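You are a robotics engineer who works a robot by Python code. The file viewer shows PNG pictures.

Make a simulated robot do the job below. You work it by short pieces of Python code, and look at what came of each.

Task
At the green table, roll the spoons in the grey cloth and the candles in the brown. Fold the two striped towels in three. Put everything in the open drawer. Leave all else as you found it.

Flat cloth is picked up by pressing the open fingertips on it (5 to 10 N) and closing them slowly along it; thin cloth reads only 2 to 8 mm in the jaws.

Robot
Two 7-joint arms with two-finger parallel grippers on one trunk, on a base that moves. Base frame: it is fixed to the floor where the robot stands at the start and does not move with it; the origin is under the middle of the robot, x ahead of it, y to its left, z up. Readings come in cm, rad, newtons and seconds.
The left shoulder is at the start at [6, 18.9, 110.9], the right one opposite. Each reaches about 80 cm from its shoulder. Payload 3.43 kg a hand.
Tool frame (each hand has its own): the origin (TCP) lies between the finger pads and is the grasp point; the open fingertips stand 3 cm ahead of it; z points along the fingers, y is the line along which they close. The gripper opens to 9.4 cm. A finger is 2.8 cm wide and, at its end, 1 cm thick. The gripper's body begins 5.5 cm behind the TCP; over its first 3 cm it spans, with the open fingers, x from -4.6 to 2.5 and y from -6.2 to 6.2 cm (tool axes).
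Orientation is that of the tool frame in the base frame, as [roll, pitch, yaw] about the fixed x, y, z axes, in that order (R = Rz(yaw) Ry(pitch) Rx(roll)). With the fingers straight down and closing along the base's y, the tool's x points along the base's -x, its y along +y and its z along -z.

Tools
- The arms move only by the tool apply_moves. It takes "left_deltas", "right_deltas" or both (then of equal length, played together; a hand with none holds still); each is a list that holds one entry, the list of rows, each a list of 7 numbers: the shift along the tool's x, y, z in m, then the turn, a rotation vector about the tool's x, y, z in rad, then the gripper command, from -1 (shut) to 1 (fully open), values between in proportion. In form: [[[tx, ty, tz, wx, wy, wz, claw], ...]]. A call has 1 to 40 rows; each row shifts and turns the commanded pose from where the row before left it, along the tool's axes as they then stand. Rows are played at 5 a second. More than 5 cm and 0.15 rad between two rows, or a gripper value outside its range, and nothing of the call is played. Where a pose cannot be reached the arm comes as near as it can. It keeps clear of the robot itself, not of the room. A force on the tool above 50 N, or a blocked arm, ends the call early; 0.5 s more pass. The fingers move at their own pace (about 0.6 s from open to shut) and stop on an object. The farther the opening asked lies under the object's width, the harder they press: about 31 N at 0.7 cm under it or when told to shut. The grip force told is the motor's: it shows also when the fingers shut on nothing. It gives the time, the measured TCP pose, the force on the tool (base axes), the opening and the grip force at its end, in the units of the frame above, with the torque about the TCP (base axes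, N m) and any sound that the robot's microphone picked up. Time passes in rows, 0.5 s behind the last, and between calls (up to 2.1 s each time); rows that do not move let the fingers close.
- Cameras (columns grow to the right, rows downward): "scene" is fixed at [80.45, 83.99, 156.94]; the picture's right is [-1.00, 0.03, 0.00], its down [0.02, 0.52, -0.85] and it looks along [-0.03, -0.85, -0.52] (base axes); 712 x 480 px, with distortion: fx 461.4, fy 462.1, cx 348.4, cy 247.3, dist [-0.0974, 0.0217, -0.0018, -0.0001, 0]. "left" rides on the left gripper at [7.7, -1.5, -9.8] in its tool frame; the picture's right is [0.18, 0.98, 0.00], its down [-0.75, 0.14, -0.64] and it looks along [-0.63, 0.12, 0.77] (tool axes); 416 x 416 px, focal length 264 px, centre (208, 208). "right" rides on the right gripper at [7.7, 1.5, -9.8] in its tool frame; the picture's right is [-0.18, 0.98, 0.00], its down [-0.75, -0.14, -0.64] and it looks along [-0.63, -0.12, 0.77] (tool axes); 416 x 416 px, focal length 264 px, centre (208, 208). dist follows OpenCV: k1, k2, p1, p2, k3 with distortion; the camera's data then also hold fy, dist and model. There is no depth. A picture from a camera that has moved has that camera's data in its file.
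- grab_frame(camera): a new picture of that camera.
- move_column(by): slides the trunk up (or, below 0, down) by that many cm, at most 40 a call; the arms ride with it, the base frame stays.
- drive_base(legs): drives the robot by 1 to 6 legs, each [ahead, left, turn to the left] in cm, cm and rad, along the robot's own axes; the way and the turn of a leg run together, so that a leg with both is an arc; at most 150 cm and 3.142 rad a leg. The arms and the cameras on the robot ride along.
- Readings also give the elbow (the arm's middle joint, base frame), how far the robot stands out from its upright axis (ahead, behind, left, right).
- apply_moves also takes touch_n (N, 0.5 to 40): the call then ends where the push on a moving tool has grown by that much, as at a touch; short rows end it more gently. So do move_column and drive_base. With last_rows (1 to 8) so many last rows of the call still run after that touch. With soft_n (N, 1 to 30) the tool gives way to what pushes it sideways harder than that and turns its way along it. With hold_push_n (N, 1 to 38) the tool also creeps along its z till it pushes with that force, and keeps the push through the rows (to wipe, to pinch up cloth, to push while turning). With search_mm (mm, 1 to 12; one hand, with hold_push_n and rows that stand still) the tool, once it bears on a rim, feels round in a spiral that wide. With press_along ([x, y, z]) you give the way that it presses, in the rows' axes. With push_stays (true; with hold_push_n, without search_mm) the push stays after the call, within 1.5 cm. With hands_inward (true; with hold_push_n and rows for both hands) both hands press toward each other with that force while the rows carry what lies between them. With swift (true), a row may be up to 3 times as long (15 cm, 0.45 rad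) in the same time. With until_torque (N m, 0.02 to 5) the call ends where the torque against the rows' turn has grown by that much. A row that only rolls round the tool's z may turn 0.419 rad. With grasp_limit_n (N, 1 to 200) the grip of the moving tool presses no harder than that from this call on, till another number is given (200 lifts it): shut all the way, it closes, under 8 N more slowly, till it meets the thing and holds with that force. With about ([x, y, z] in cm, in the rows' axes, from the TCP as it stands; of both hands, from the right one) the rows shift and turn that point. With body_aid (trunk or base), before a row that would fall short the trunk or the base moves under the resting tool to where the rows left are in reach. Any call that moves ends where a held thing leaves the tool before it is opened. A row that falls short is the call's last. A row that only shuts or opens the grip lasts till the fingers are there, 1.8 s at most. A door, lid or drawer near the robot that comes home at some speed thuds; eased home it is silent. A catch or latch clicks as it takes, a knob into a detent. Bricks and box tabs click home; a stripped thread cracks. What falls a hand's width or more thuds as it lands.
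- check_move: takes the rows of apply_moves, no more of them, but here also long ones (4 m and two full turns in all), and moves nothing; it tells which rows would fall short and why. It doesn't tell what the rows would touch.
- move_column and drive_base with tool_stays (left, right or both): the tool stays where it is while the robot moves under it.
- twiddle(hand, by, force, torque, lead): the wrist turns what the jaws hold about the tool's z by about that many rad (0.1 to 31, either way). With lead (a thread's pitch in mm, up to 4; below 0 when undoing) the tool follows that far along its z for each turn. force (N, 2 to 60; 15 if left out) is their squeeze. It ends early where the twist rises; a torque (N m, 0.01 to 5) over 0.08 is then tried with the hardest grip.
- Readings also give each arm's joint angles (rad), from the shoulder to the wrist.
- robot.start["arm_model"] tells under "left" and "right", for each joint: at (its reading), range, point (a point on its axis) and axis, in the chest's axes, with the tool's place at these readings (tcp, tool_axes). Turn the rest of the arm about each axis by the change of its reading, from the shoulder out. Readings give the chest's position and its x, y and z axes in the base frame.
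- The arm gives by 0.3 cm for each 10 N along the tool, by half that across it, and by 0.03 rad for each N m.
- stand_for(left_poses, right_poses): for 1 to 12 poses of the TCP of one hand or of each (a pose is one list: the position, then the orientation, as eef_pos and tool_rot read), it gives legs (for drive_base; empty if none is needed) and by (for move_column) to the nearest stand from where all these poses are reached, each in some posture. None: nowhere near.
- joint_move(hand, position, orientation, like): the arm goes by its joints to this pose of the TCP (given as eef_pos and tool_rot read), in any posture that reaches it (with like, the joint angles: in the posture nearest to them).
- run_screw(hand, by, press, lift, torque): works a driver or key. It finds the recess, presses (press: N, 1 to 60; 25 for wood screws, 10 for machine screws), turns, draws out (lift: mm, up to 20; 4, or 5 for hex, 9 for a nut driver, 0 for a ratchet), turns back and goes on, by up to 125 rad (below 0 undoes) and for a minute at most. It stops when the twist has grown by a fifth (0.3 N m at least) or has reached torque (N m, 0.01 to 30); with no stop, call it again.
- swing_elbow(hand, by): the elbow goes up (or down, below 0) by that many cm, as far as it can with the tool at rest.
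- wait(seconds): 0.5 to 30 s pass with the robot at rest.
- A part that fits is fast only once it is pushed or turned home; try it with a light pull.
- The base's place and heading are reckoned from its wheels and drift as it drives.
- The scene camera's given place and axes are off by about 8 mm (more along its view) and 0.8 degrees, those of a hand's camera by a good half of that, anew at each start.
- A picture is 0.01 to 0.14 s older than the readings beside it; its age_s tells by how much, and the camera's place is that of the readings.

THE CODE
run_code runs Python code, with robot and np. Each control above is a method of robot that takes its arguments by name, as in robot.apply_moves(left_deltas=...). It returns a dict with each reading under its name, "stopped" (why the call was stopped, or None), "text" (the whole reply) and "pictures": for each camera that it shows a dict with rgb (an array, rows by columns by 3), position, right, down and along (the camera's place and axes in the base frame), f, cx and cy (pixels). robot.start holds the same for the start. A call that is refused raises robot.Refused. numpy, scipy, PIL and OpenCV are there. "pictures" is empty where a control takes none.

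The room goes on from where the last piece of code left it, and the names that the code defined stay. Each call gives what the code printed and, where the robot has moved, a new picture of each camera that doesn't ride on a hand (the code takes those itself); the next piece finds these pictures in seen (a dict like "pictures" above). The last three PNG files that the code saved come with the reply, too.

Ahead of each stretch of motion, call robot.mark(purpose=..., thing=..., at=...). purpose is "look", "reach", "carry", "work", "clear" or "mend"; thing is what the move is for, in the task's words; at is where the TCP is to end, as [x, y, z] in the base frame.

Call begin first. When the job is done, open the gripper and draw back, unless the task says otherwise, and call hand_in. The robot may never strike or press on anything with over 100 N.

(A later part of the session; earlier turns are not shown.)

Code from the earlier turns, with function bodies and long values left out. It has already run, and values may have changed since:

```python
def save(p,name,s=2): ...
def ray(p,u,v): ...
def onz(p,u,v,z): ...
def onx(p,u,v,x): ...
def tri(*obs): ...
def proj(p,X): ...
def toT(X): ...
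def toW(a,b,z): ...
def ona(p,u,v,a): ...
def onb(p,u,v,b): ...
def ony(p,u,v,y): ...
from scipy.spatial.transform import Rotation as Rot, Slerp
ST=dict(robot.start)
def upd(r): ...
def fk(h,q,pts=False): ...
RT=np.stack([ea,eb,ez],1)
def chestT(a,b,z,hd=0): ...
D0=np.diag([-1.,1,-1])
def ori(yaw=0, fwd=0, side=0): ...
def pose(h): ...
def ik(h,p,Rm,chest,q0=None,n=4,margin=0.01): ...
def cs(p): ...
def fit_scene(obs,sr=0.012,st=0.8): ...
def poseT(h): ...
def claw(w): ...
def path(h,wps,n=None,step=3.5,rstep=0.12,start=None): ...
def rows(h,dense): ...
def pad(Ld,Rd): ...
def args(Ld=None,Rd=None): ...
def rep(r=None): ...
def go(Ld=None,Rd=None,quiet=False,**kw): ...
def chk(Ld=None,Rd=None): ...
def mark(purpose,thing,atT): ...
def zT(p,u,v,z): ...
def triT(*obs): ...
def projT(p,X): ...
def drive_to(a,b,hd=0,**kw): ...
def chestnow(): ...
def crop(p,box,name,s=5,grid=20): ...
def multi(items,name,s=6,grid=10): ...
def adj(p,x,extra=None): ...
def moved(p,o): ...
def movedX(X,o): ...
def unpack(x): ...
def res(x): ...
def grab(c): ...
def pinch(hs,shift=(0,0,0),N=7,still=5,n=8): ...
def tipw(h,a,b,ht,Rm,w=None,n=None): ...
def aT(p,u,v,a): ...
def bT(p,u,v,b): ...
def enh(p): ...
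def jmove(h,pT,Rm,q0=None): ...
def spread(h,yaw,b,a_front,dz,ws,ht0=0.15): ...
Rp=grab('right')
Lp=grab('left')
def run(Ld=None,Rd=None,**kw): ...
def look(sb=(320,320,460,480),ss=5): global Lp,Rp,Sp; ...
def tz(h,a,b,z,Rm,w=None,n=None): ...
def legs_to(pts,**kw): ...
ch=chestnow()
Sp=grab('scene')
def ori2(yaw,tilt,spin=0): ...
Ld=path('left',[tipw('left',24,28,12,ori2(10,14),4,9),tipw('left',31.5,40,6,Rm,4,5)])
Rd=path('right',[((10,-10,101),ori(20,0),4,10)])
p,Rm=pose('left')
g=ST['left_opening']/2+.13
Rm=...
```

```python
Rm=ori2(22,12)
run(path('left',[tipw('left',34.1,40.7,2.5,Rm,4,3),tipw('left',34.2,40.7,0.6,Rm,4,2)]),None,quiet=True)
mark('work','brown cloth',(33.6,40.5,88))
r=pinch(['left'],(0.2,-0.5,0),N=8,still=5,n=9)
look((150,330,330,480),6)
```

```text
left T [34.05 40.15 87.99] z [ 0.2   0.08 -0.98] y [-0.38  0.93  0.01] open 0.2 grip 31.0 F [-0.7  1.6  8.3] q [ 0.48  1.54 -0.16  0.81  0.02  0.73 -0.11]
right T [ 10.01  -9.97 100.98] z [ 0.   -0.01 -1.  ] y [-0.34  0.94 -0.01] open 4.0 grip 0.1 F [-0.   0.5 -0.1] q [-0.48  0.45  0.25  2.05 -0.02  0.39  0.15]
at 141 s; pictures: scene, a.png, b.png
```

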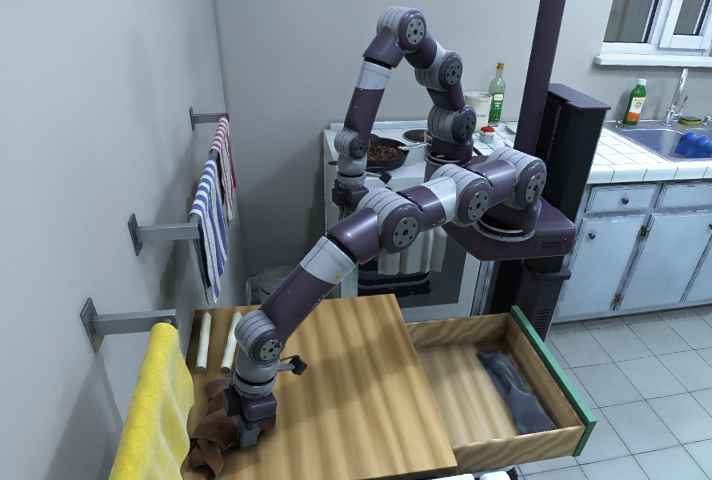

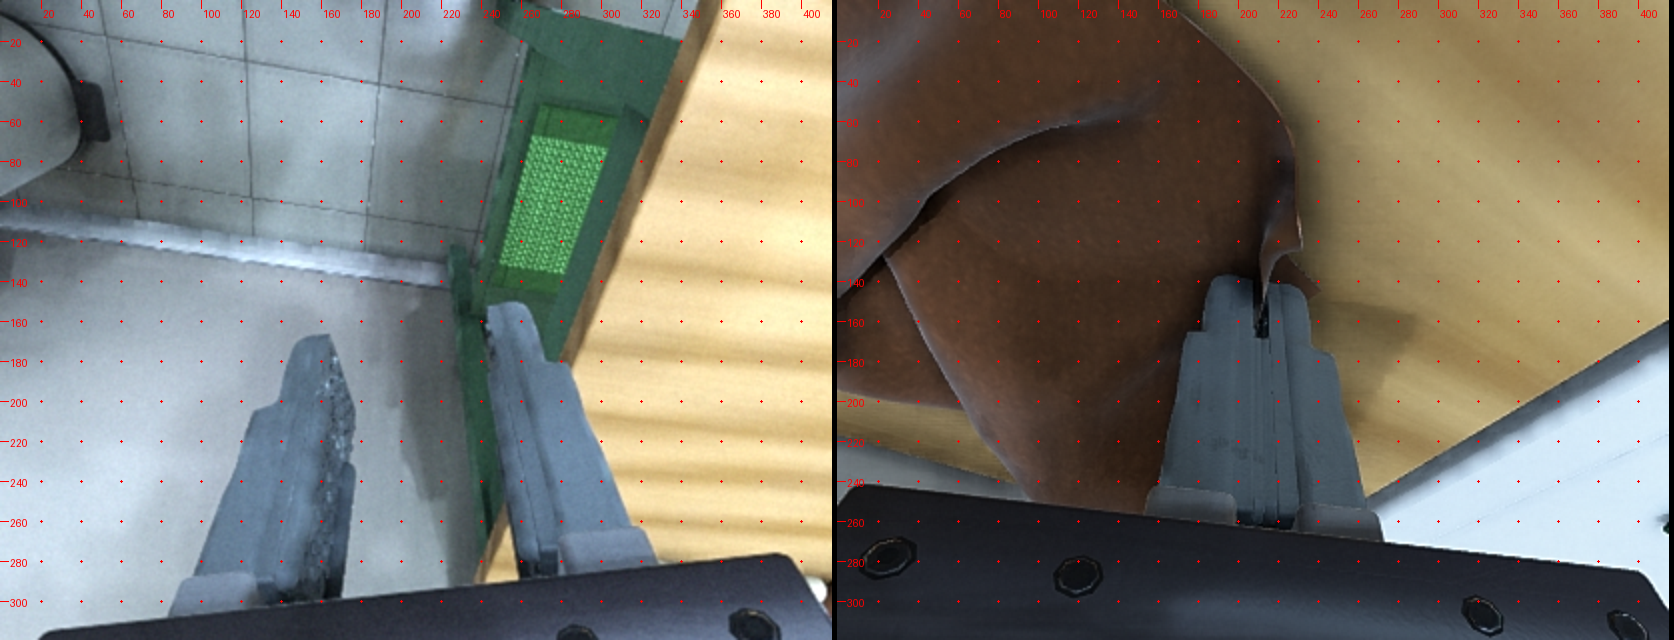

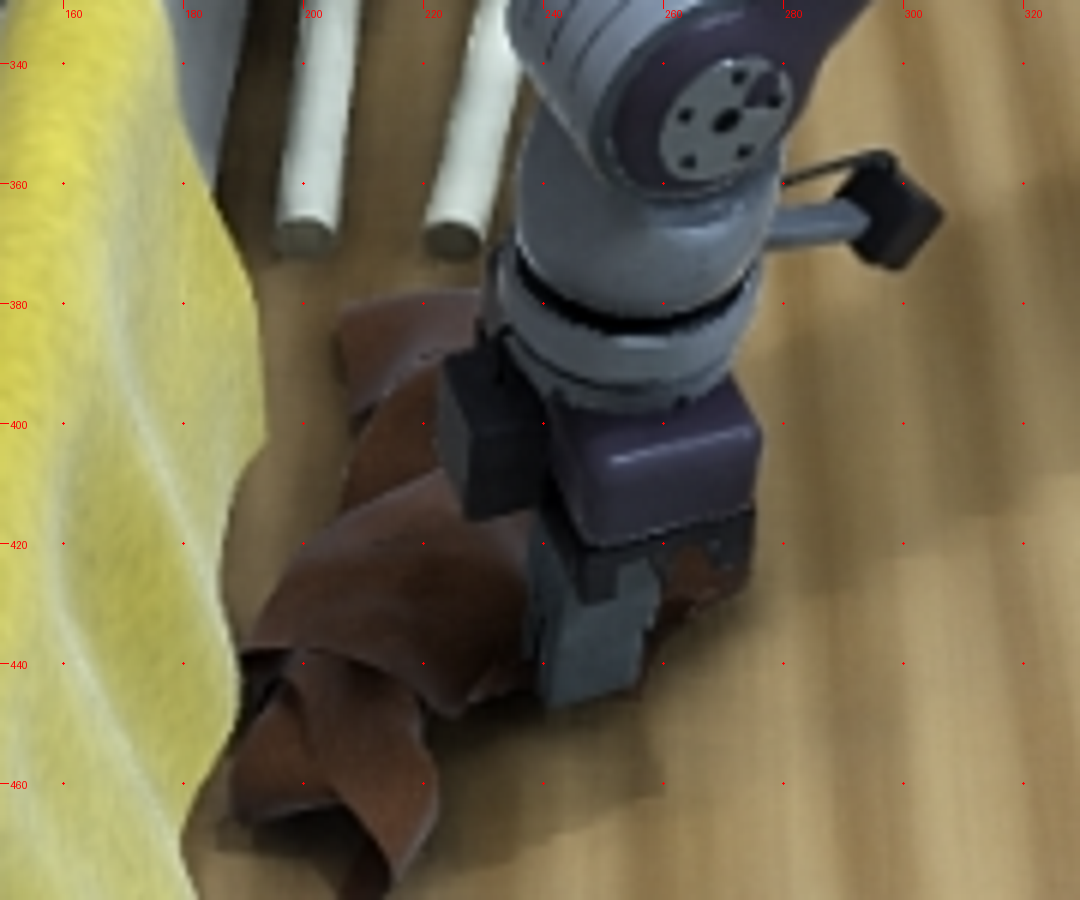

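```python
mark('carry','brown cloth',(14,30,127))
Ld=path('left',[tipw('left',33,40.3,3,ori2(22,15),0,2),tipw('left',28,41,12,ori2(22,22),0,4),tipw('left',21,39,26,ori2(20,32),0,6),tipw('left',17,32,39.5,ori2(10,45),0,6)])
run(Ld,None)
look((220,130,460,480),3)
```

```text
left T [ 14.96  31.72 126.19] z [ 0.69  0.12 -0.71] y [-0.18  0.98 -0.01] open 0.2 grip 31.1 F [0.2 0.2 0. ] q [ 0.68 -0.13  0.16  2.11  0.91  0.45 -1.23]
right T [ 10.04  -9.98 100.97] z [ 0.   -0.01 -1.  ] y [-0.34  0.94 -0.01] open 4.0 grip 0.1 F [-0.2  0.3 -0.3] q [-0.48  0.46  0.25  2.05 -0.02  0.39  0.15]
at 148 s; pictures: scene, a.png, b.png
```

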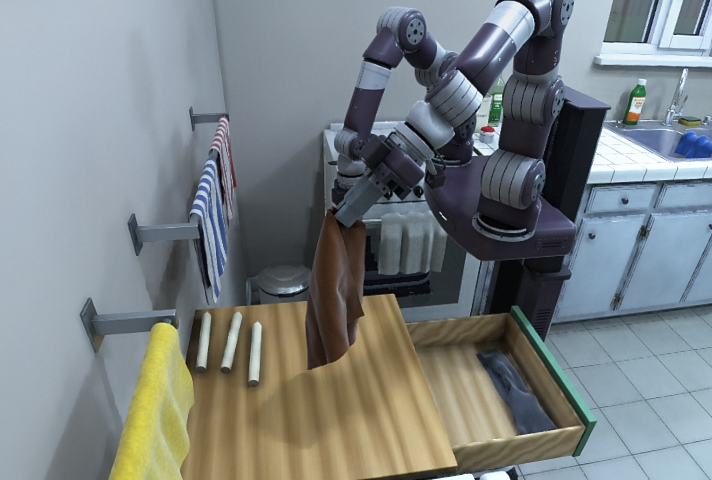

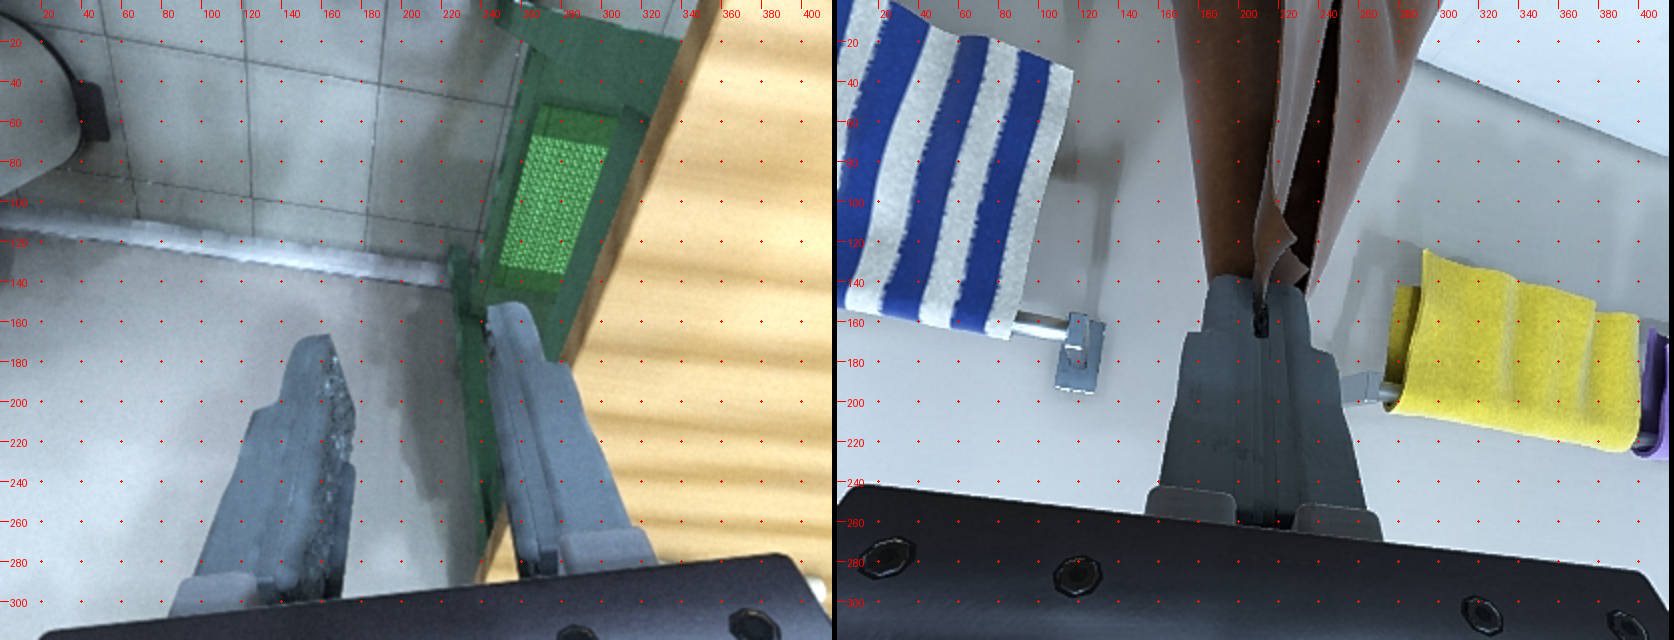

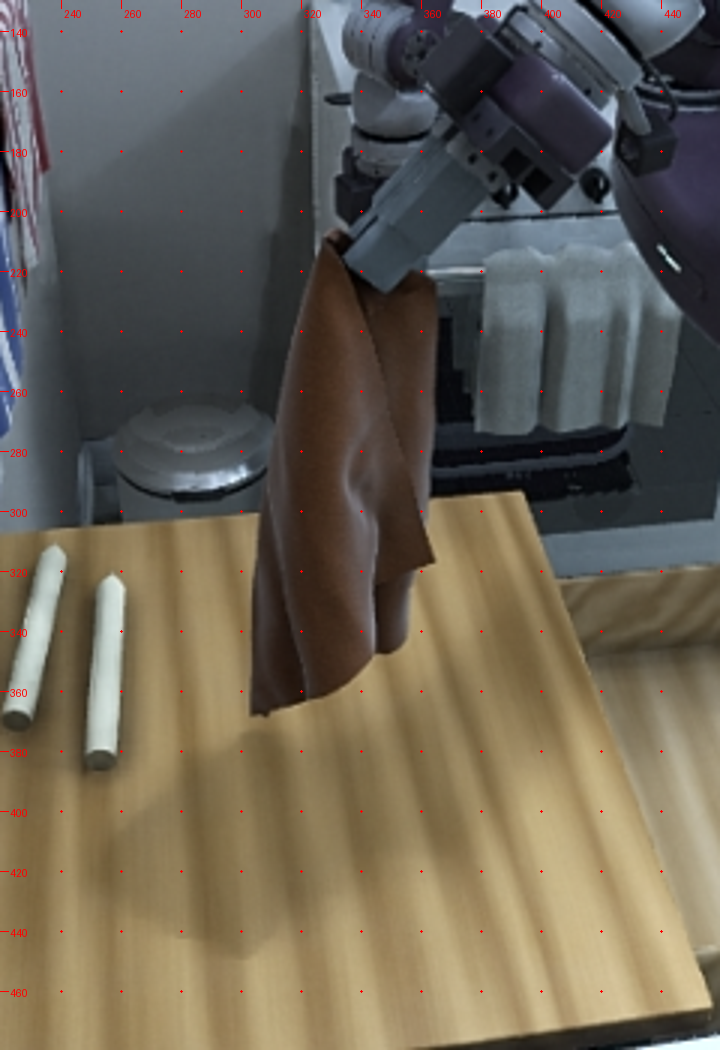

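```python
Lrail=Lp
OFF=np.array([-0.6,-0.2,0])
def shiftcam(p,off):
    q=dict(p);q['position']=np.array(p['position'])+RT@np.array(off,float);return q
S1=shiftcam(Sp,OFF)
print('blue corner',triT((Lp,117.5,35),(S1,215,302)),'top edge',triT((Lp,86,168),(S1,197,209)),'bracket end',triT((Lp,119,157),(S1,198,238)),triT((Lp,121,172),(S1,198,225)),'plate',triT((Lp,129,195),(S1,132,213)),triT((Lp,133,160),(S1,136,255)))
print('adj corner',[bT(S1,364,317,b) for b in (32,34,36,38)],'far',[bT(S1,303,367,b) for b in (30,33,36)])
Rm=ori2(68,62)
print(ik('right',(10,8,104),Rm,chestnow(),q0=ST['right_joint angles'],n=1))
mark('reach','brown cloth',(10,8,104))
run(None,path('right',[((10,8,104),Rm,5,12)]))
look((220,130,460,480),3)
```

```text
blue corner (array([ 38.95,  23.58, 103.75]), [0.14, 0.14]) top edge (array([ 39.47,  22.62, 122.12]), [0.41, 0.41]) bracket end (array([ 39.24,  26.48, 119.43]), [0.14, 0.14]) (array([ 38.75,  26.92, 121.68]), [0.17, 0.17]) plate (array([ 48.1 ,  28.08, 124.13]), [0.9, 0.9]) (array([ 49.11,  28.06, 117.43]), [0.19, 0.19])
adj corner [array([ 12.5,  32. , 105.1]), array([ 12.9,  34. , 106.8]), array([ 13.2,  36. , 108.5]), array([ 13.6,  38. , 110.2])] far [array([23.5, 30. , 92.1]), array([23.5, 33. , 95.2]), array([23.5, 36. , 98.3])]
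(array([-0.62,  0.29,  0.85,  1.83, -0.62, -0.95,  0.11]), 0.0)
left T [ 14.91  31.68 126.1 ] z [ 0.7   0.12 -0.71] y [-0.18  0.98 -0.  ] open 0.2 grip 30.8 F [0.1 0.3 0.2] q [ 0.68 -0.11  0.11  2.15  0.94  0.44 -1.27]
right T [ 10.01   8.03 104.04] z [ 0.33  0.82 -0.47] y [-0.93  0.38  0.  ] open 4.9 grip 0.0 F [-1.4 -0.1 -0.1] q [-0.62 -0.13  1.46  1.4   2.38  0.76 -2.82]
at 150 s; pictures: scene, a.png, b.png
```

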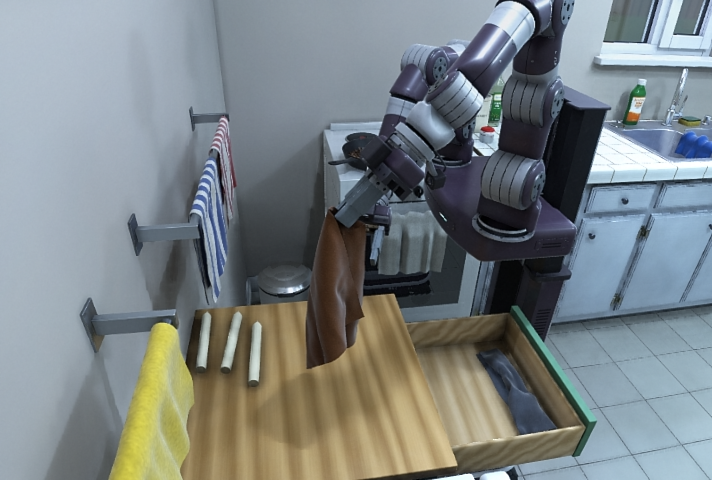

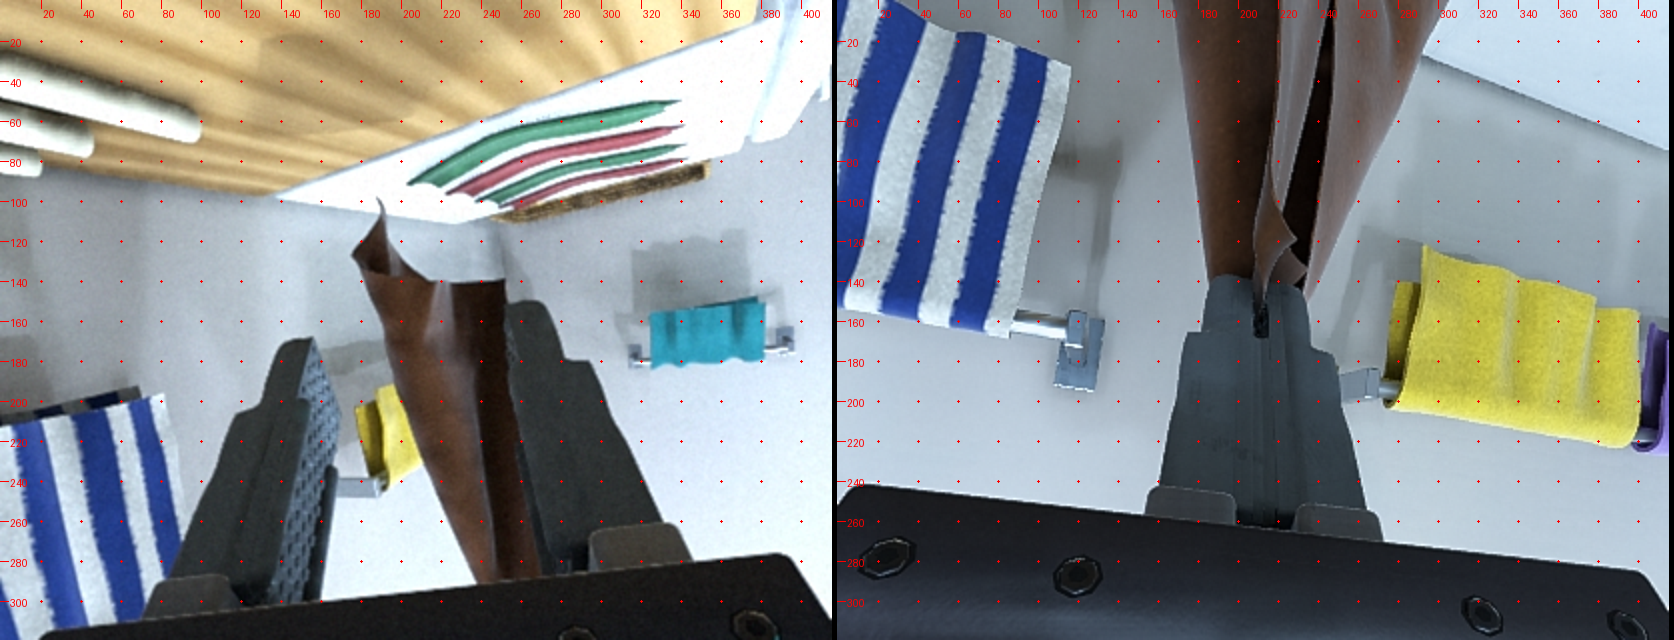

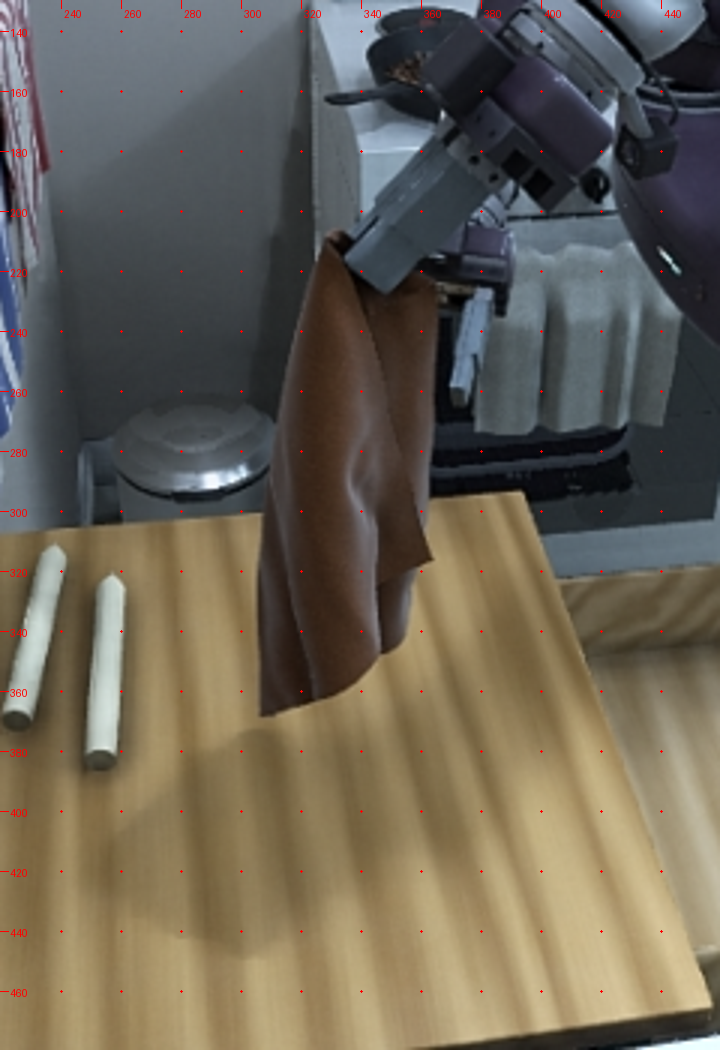

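```python
S1=shiftcam(Sp,OFF)
print('far',triT((Rp,188,97),(S1,306.5,368)),'fold',triT((Rp,252,139),(S1,355,345)),triT((Rp,176,127),(S1,306,345)))
for b in (33,35,37,39,41): X=bT(S1,363,316,b);print(X,projT(Rp,X).round(0),projT(Lp,X).round(0))
print('tips',poseT('left')[0]+3*poseT('left')[1][:,2])
multi([(Rp,(160,85,280,300),4),(Sp,(295,195,375,380),5),(Lp,(160,0,310,170),4)],'a.png',3,10)
```

```text
far (array([22.88, 31.07, 92.81]), [0.01, 0.01]) fold (array([14.67, 32.93, 99.78]), [0.56, 0.56]) (array([23.19, 28.2 , 96.48]), [0.6, 0.6])
[ 12.9  33.  106.2] [275. 184.] [ 301. -222.]
[ 13.2  35.  107.8] [277. 193.] [ 327. -160.]
[ 13.6  37.  109.5] [279. 201.] [ 350. -100.]
[ 13.9  39.  111.2] [281. 209.] [371. -49.]
[ 14.3  41.  112.9] [282. 216.] [389.  -1.]
tips [ 16.99811839  32.04202233 123.97998988]
at 150 s; pictures: a.png
```

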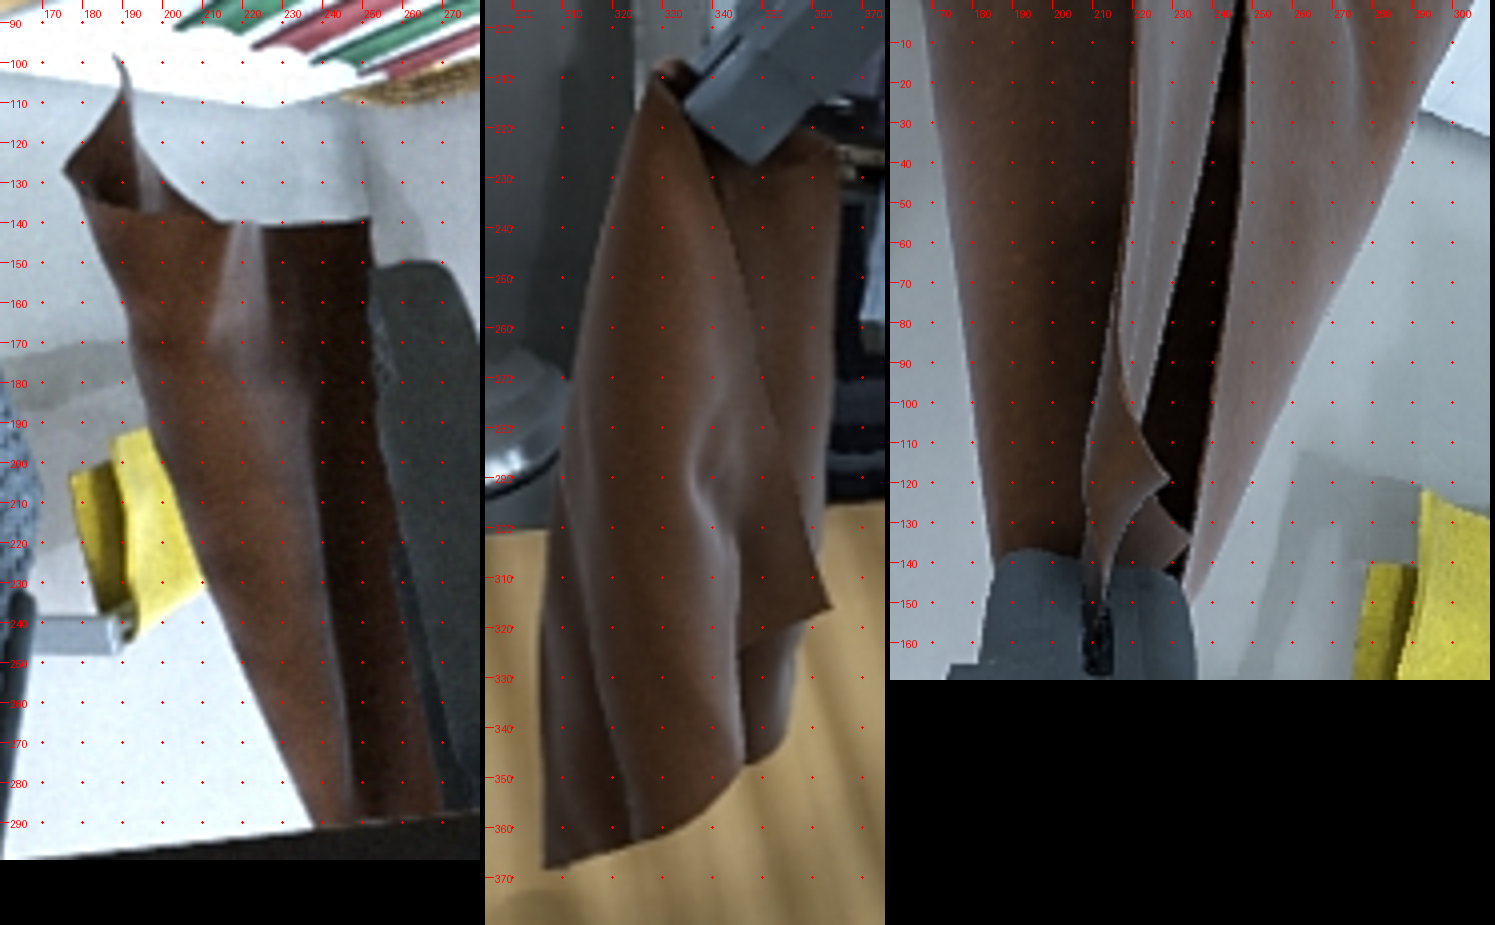

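```python
mark('carry','brown cloth',(17,26,125))
Ld=path('left',[tz('left',19,27,123,ori2(56,42),0,10)])
Rd=path('right',[((10,9,106),ori2(62,64),6,10)])
run(Ld,Rd)
upd(robot.wait(seconds=1.0))
Rp=grab('right');Lp=grab('left');Sp=grab('scene');S1=shiftcam(Sp,OFF)
multi([(Rp,(90,40,320,300),3.5),(Sp,(280,185,390,380),5)],'a.png',3,10)
crop(Lp,(100,0,330,200),'b.png',3)
```

```text
left T [ 17.91  25.4  125.27] z [ 0.37  0.55 -0.75] y [-0.83  0.56  0.  ] open 0.2 grip 31.5 F [0.  0.1 0.1] q [ 0.05  0.04  0.06  2.06 -0.92  0.74  1.55]
right T [  9.97   8.96 105.96] z [ 0.42  0.79 -0.43] y [-0.88  0.47  0.  ] open 6.1 grip 0.0 F [-1.5 -0.   0. ] q [-0.7  -0.2   1.47  1.44  2.63  0.73 -2.91]
at 156 s; pictures: scene, a.png, b.png
```

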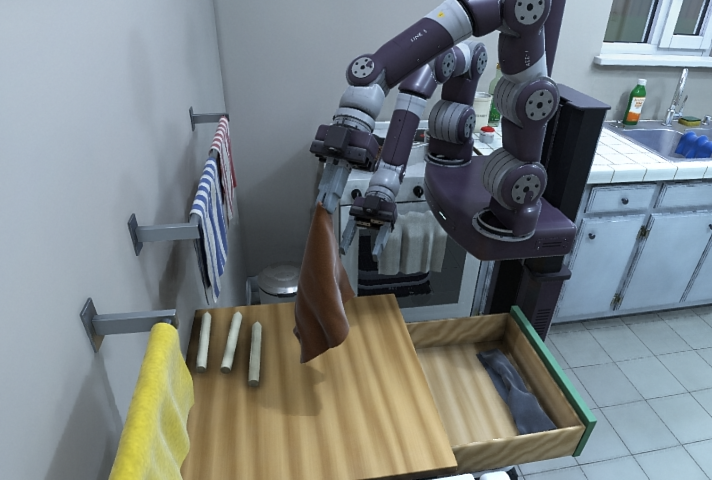

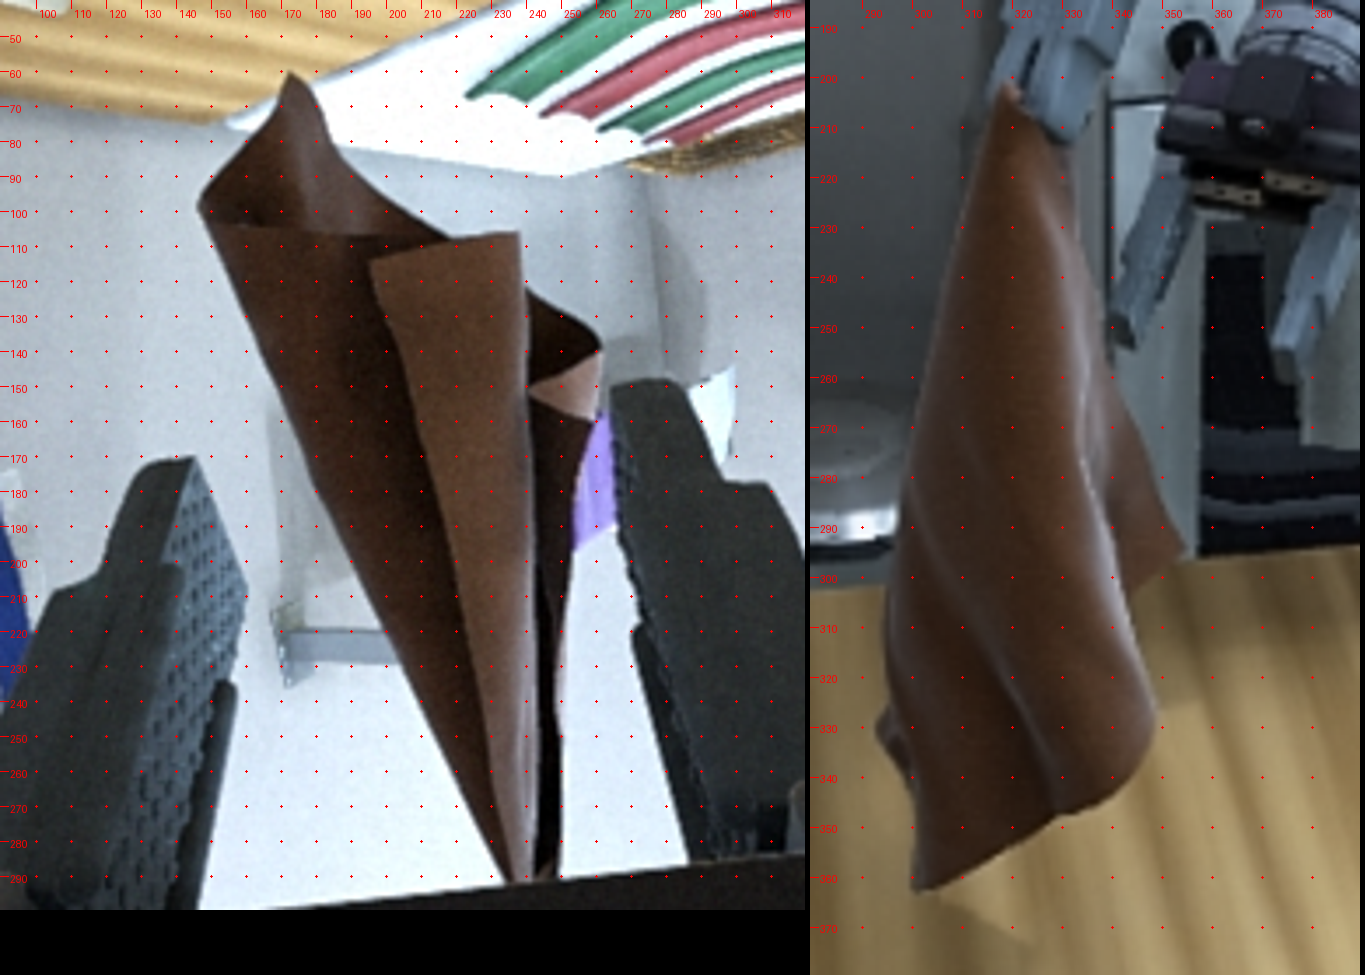

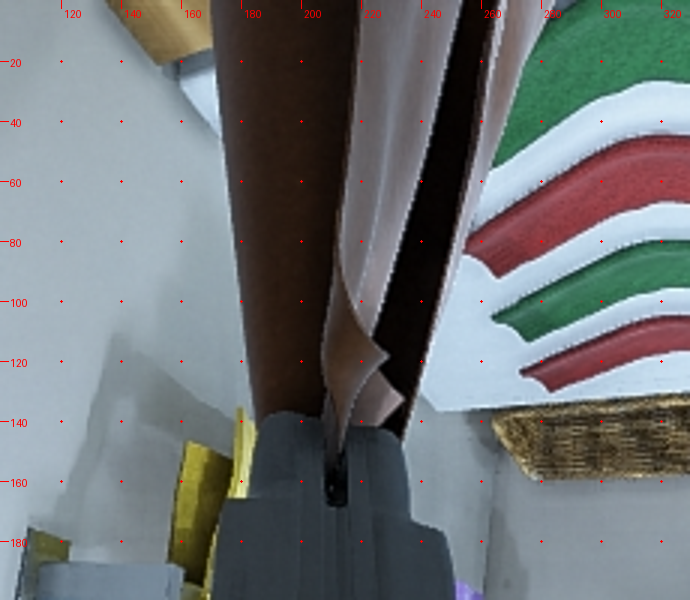

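```python
tp=poseT('left')[0]+3*poseT('left')[1][:,2];print(tp)
B,e=triT((Rp,240,152),(S1,354.5,296));print('B',B,e,np.linalg.norm(B-tp))
F_,e=triT((Rp,172,60),(S1,300.5,362));print('far',F_,e,np.linalg.norm(F_-tp))
print('fold+a',triT((Rp,146,98),(S1,293,330)),'fold-a',triT((Rp,262,139),(S1,348,332)))
for d in (20,22,24,26,28,30,32):
    out=[]
    for uv in ((195,114),(238,106)):
        o,dd=ray(Rp,*uv);X=toT(o+d*dd);out.append((X.round(1),round(np.linalg.norm(X-tp),1),projT(S1,X).round(0),projT(Lp,X).round(0)))
    print(d,out)
print(toT(Rp['position']))
```

```text
[ 19.02270567  27.07257795 123.03451175]
B [ 13.77  22.93 103.42] [0.97, 0.97] 20.723921932856964
far [24.29 27.91 91.68] [0.42, 0.42] 31.80489070178087
fold+a (array([25.37, 23.26, 96.02]), [0.48, 0.48]) fold-a (array([ 15.81,  32.79, 102.87]), [0.46, 0.46])
20 [(array([ 14.2,  15.6, 100.4]), np.float64(25.8), array([343., 284.]), array([  292., -1110.])), (array([ 11.6,  17.1, 100.4]), np.float64(25.8), array([357., 287.]), array([  436., -1054.]))]
22 [(array([ 15.4,  17.2, 100.2]), np.float64(25.1), array([339., 290.]), array([ 260., -752.])), (array([ 12.4,  18.9, 100.2]), np.float64(25.2), array([354., 294.]), array([ 377., -716.]))]
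24 [(array([16.5, 18.9, 99.9]), np.float64(24.6), array([334., 296.]), array([ 241., -547.])), (array([13.3, 20.7, 99.9]), np.float64(24.6), array([351., 301.]), array([ 343., -520.]))]
26 [(array([17.6, 20.5, 99.7]), np.float64(24.3), array([329., 302.]), array([ 229., -414.])), (array([14.1, 22.5, 99.7]), np.float64(24.3), array([348., 308.]), array([ 320., -392.]))]
28 [(array([18.7, 22.1, 99.5]), np.float64(24.1), array([324., 309.]), array([ 221., -321.])), (array([15. , 24.3, 99.4]), np.float64(24.1), array([344., 315.]), array([ 304., -302.]))]
30 [(array([19.9, 23.8, 99.2]), np.float64(24.0), array([319., 316.]), array([ 215., -252.])), (array([15.9, 26.1, 99.2]), np.float64(24.1), array([341., 322.]), array([ 293., -235.]))]
32 [(array([21. , 25.4, 99. ]), np.float64(24.2), array([314., 322.]), array([ 210., -199.])), (array([16.7, 27.9, 99. ]), np.float64(24.2), array([338., 330.]), array([ 284., -184.]))]
[  2.9909984   -0.76568133 102.81497002]
at 156 s; pictures: none, as the robot has not moved
```

```python
def camat(cam,h,pT,Rm):
    p,R0=pose(h);W=toW(*pT);R1=RT@Rm;q=dict(cam)
    for k in ('right','down','along'): q[k]=R1@R0.T@np.array(cam[k])
    q['position']=W+R1@R0.T@(np.array(cam['position'])-p);return q
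old=camat(Rp,'right',(10.01,8.03,104.04),ori2(68,62))
Rz=Rot.from_euler('z',46,degrees=True).as_matrix()
old2=dict(old)
for k in ('right','down','along'): old2[k]=Rz@old[k]
old2['position']=toW(*tp)+Rz@(old['position']-toW(17,32.04,123.98))
print('far',triT((old2,188,97),(Rp,172,60)),'fold+a',triT((old2,176,127),(Rp,146,98)))
for u in (215,226,252): print(u,'A',triT((old2,u,140),(Rp,195,114)),'fold',triT((old2,u,140),(Rp,238,106)))
print(projT(old2,B))
```

```text
far (array([24.61, 27.73, 92.22]), [0.34, 0.34]) fold+a (array([27.5 , 24.93, 96.07]), [0.29, 0.29])
215 A (array([22.18, 27.16, 98.52]), [0.21, 0.21]) fold (array([19.6 , 33.91, 98.01]), [0.14, 0.14])
226 A (array([21.22, 25.77, 98.76]), [0.17, 0.17]) fold (array([18.61, 31.85, 98.33]), [0.1, 0.1])
252 A (array([19.17, 22.78, 99.28]), [0.09, 0.09]) fold (array([16.56, 27.57, 99.  ]), [0.01, 0.01])
[292.64961346 167.94065826]
at 156 s; pictures: none, as the robot has not moved
```

```python
mark('reach','brown cloth',(12.5,12,104))
Ld=path('left',[tz('left',19,25.5,123,ori2(14,42),0,9)])
Rd=path('right',[((12.0,11,104),ori2(70,64),4.5,9)])
run(Ld,Rd)
upd(robot.wait(seconds=1.5))
Rp=grab('right');Lp=grab('left');Sp=grab('scene');S1=shiftcam(Sp,OFF)
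multi([(Rp,(90,20,320,300),3.5),(Sp,(280,185,390,380),5)],'a.png',3,10)
crop(Lp,(100,0,330,200),'b.png',3)
```

```text
left T [ 17.12  25.02 125.2 ] z [ 0.65  0.16 -0.74] y [-0.24  0.97 -0.  ] open 0.2 grip 30.8 F [0.3 0.3 0. ] q [ 0.37 -0.05 -0.05  2.28  0.38  0.25 -0.46]
right T [ 12.01  10.99 104.  ] z [ 0.31  0.84 -0.44] y [-0.94  0.34 -0.01] open 4.51 grip 0.1 F [-1.6  0.1  0. ] q [-0.64 -0.    1.45  1.22  2.33  0.74 -2.77]
at 160 s; pictures: scene, a.png, b.png
```

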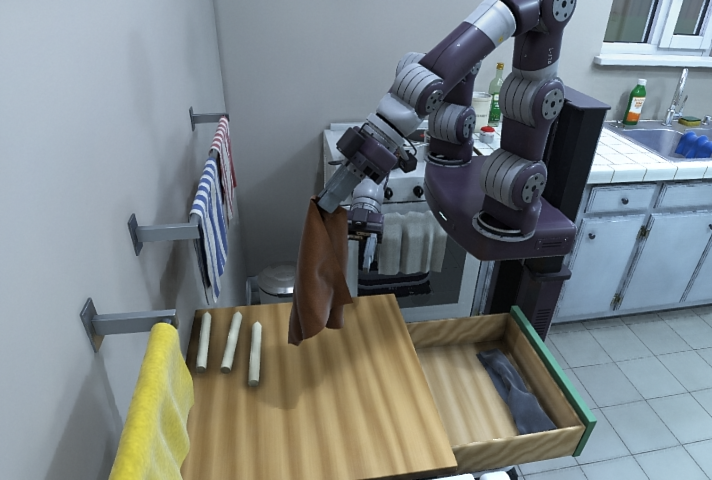

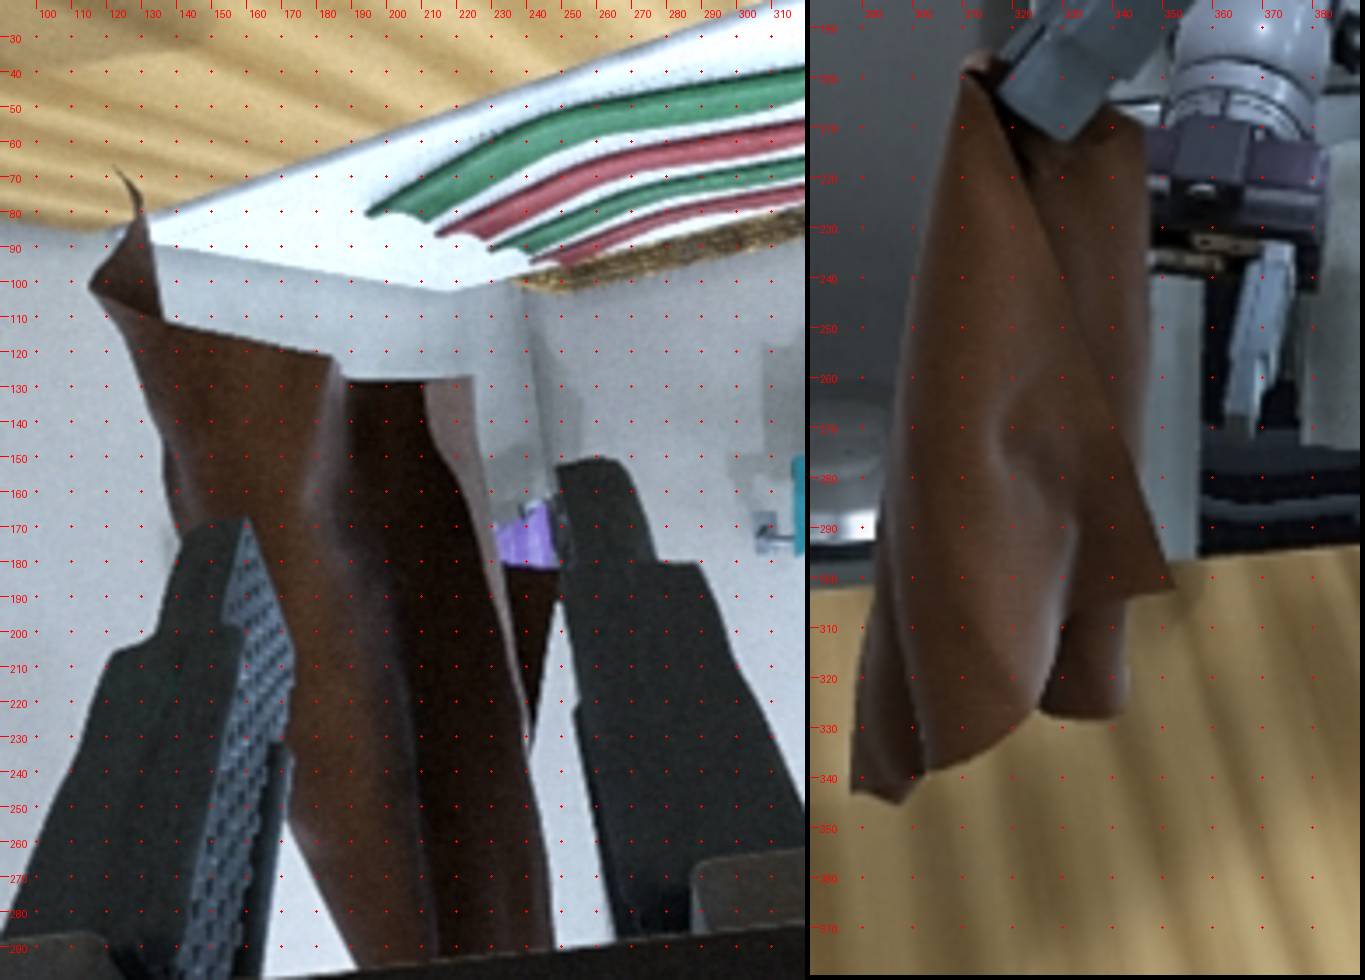

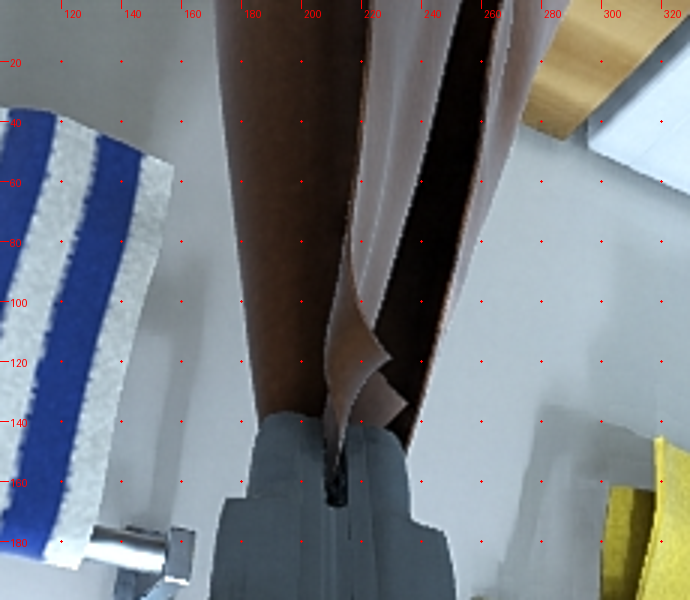

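```python
tp2=poseT('left')[0]+3*poseT('left')[1][:,2]
prev=camat(Rp,'right',(9.97,8.96,105.96),ori2(62,64.3))
Rz=Rot.from_euler('z',-42,degrees=True).as_matrix();p2=dict(prev)
for k in ('right','down','along'): p2[k]=Rz@prev[k]
p2['position']=toW(*tp2)+Rz@(prev['position']-toW(*tp))
A,e=triT((p2,195,114),(Rp,211,128));print('A',A,e,np.linalg.norm(A-tp2))
print('fold',triT((p2,238,106),(Rp,225,127)),triT((S1,343,324),(Rp,225,127)))
print('B',triT((S1,352.5,302),(Rp,250,182)),'far',triT((S1,297.5,345),(Rp,122,67)),triT((p2,172,60),(Rp,122,67)))
print(toT(Rp['position']),tp2)
```

```text
A [16.01 22.22 99.26] [0.05, 0.05] 24.115784146594724
fold (array([16.58, 27.2 , 99.01]), [0.02, 0.02]) (array([15.84, 26.23, 98.98]), [0.37, 0.37])
B (array([ 14.26,  27.17, 104.86]), [0.38, 0.38]) far (array([24.6 , 23.22, 91.69]), [0.3, 0.3]) (array([24.32, 22.49, 91.82]), [0.25, 0.25])
[  6.48356772   0.35413458 100.92211936] [ 19.05268425  25.50446693 122.95652706]
at 160 s; pictures: none, as the robot has not moved
```

```python
print(zT(Rp,186,122,98.8),triT((p2,170,105),(Rp,186,122)))
Rm=ori2(78,66)
Rd=path('right',[tz('right',15.2,20.0,101.6,Rm,2.8,4),tz('right',15.95,24.4,100.4,Rm,2.6,5)])
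run(None,Rd)
Rp=grab('right');Sp=grab('scene');S1=shiftcam(Sp,OFF)
multi([(Rp,(60,20,320,300),3.5),(Sp,(280,185,390,380),5)],'a.png',3,10)
```

```text
[15.99 17.89 98.8 ] (array([17.11, 20.04, 98.26]), [0.28, 0.28])
left T [ 17.15  25.09 125.15] z [ 0.65  0.16 -0.74] y [-0.24  0.97 -0.01] open 0.2 grip 30.8 F [0.1 0.3 0.1] q [ 0.37 -0.05 -0.05  2.28  0.37  0.25 -0.46]
right T [ 15.33  21.81 101.61] z [ 0.18  0.89 -0.41] y [-0.98  0.2   0.  ] open 2.49 grip 0.1 F [-1.8  0.3 -0.3] q [-0.74  0.52  1.16  0.81  2.15  0.69 -2.56]
at 163 s; pictures: scene, a.png
```

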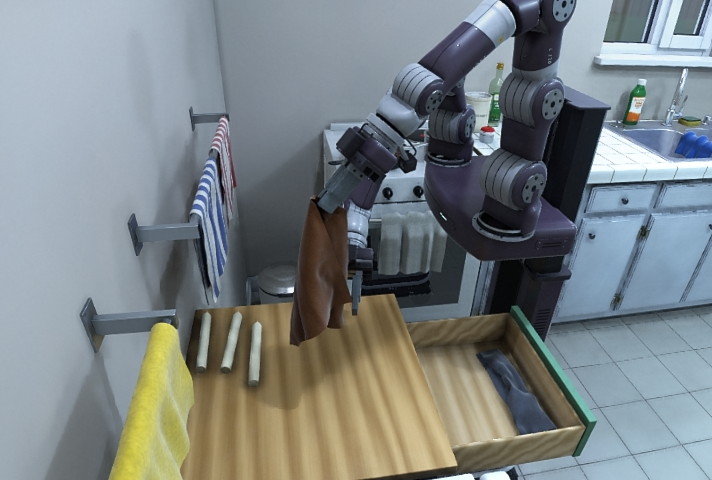

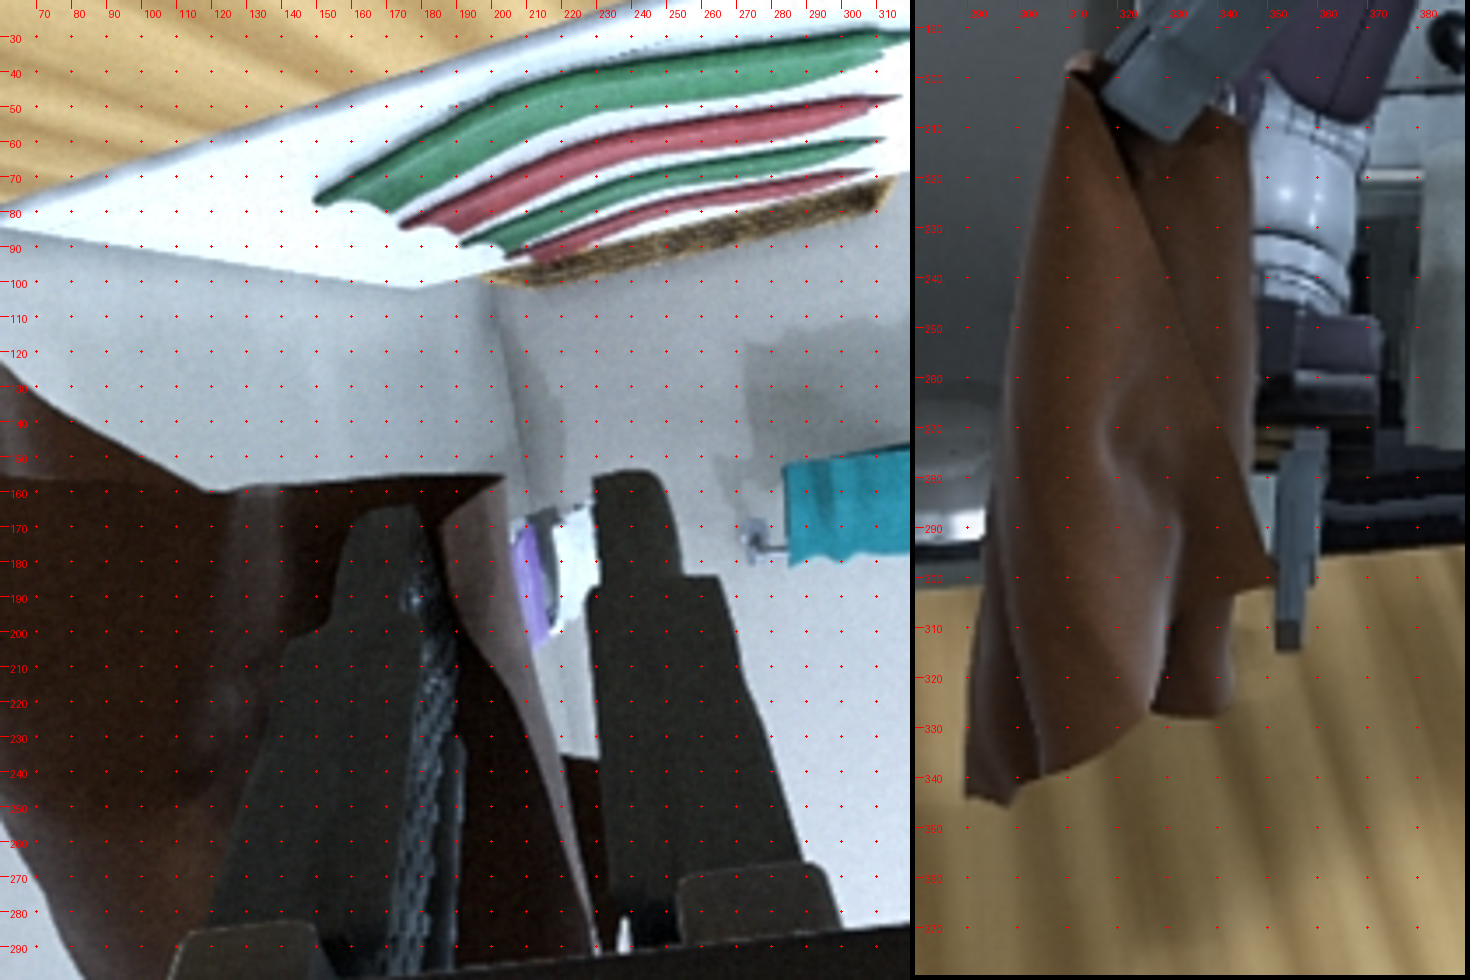

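```python
pv=camat(Rp,'right',(12.01,10.99,104.0),ori2(70,64))
A2,e=triT((pv,211,128),(Rp,186,169));p,Rm=poseT('right');print(A2,e,'in tool',(Rm.T@(A2-p)).round(2))
dz=(Rm.T@(A2-p))[2]
adv=float(np.clip(dz-0.8,0,1.5))
mark('work','brown cloth',tuple(p+adv*Rm[:,2]))
go(None,path('right',[(p+adv*Rm[:,2]+[0.2,0,0],None,2.5,1),(None,None,0,3),(None,None,0,2)]))
Rp=grab('right');Sp=grab('scene');S1=shiftcam(Sp,OFF)
multi([(Rp,(60,20,320,300),3.5),(Sp,(280,185,390,380),5)],'a.png',3,10)
```

```text
[15.97 22.05 99.38] [0.03, 0.03] in tool [ 1.89 -0.59  1.24]
left T [ 17.15  25.09 125.14] z [ 0.65  0.16 -0.74] y [-0.24  0.97 -0.01] open 0.2 grip 30.7 F [0.  0.3 0. ] q [ 0.37 -0.05 -0.05  2.28  0.37  0.25 -0.46]
right T [ 15.55  22.14 101.43] z [ 0.18  0.9  -0.4 ] y [-0.98  0.2   0.01] open 0.17 grip 18.0 F [-1.2  0.3 -0.4] q [-0.74  0.55  1.15  0.8   2.15  0.69 -2.55]
at 165 s; pictures: scene, a.png
```

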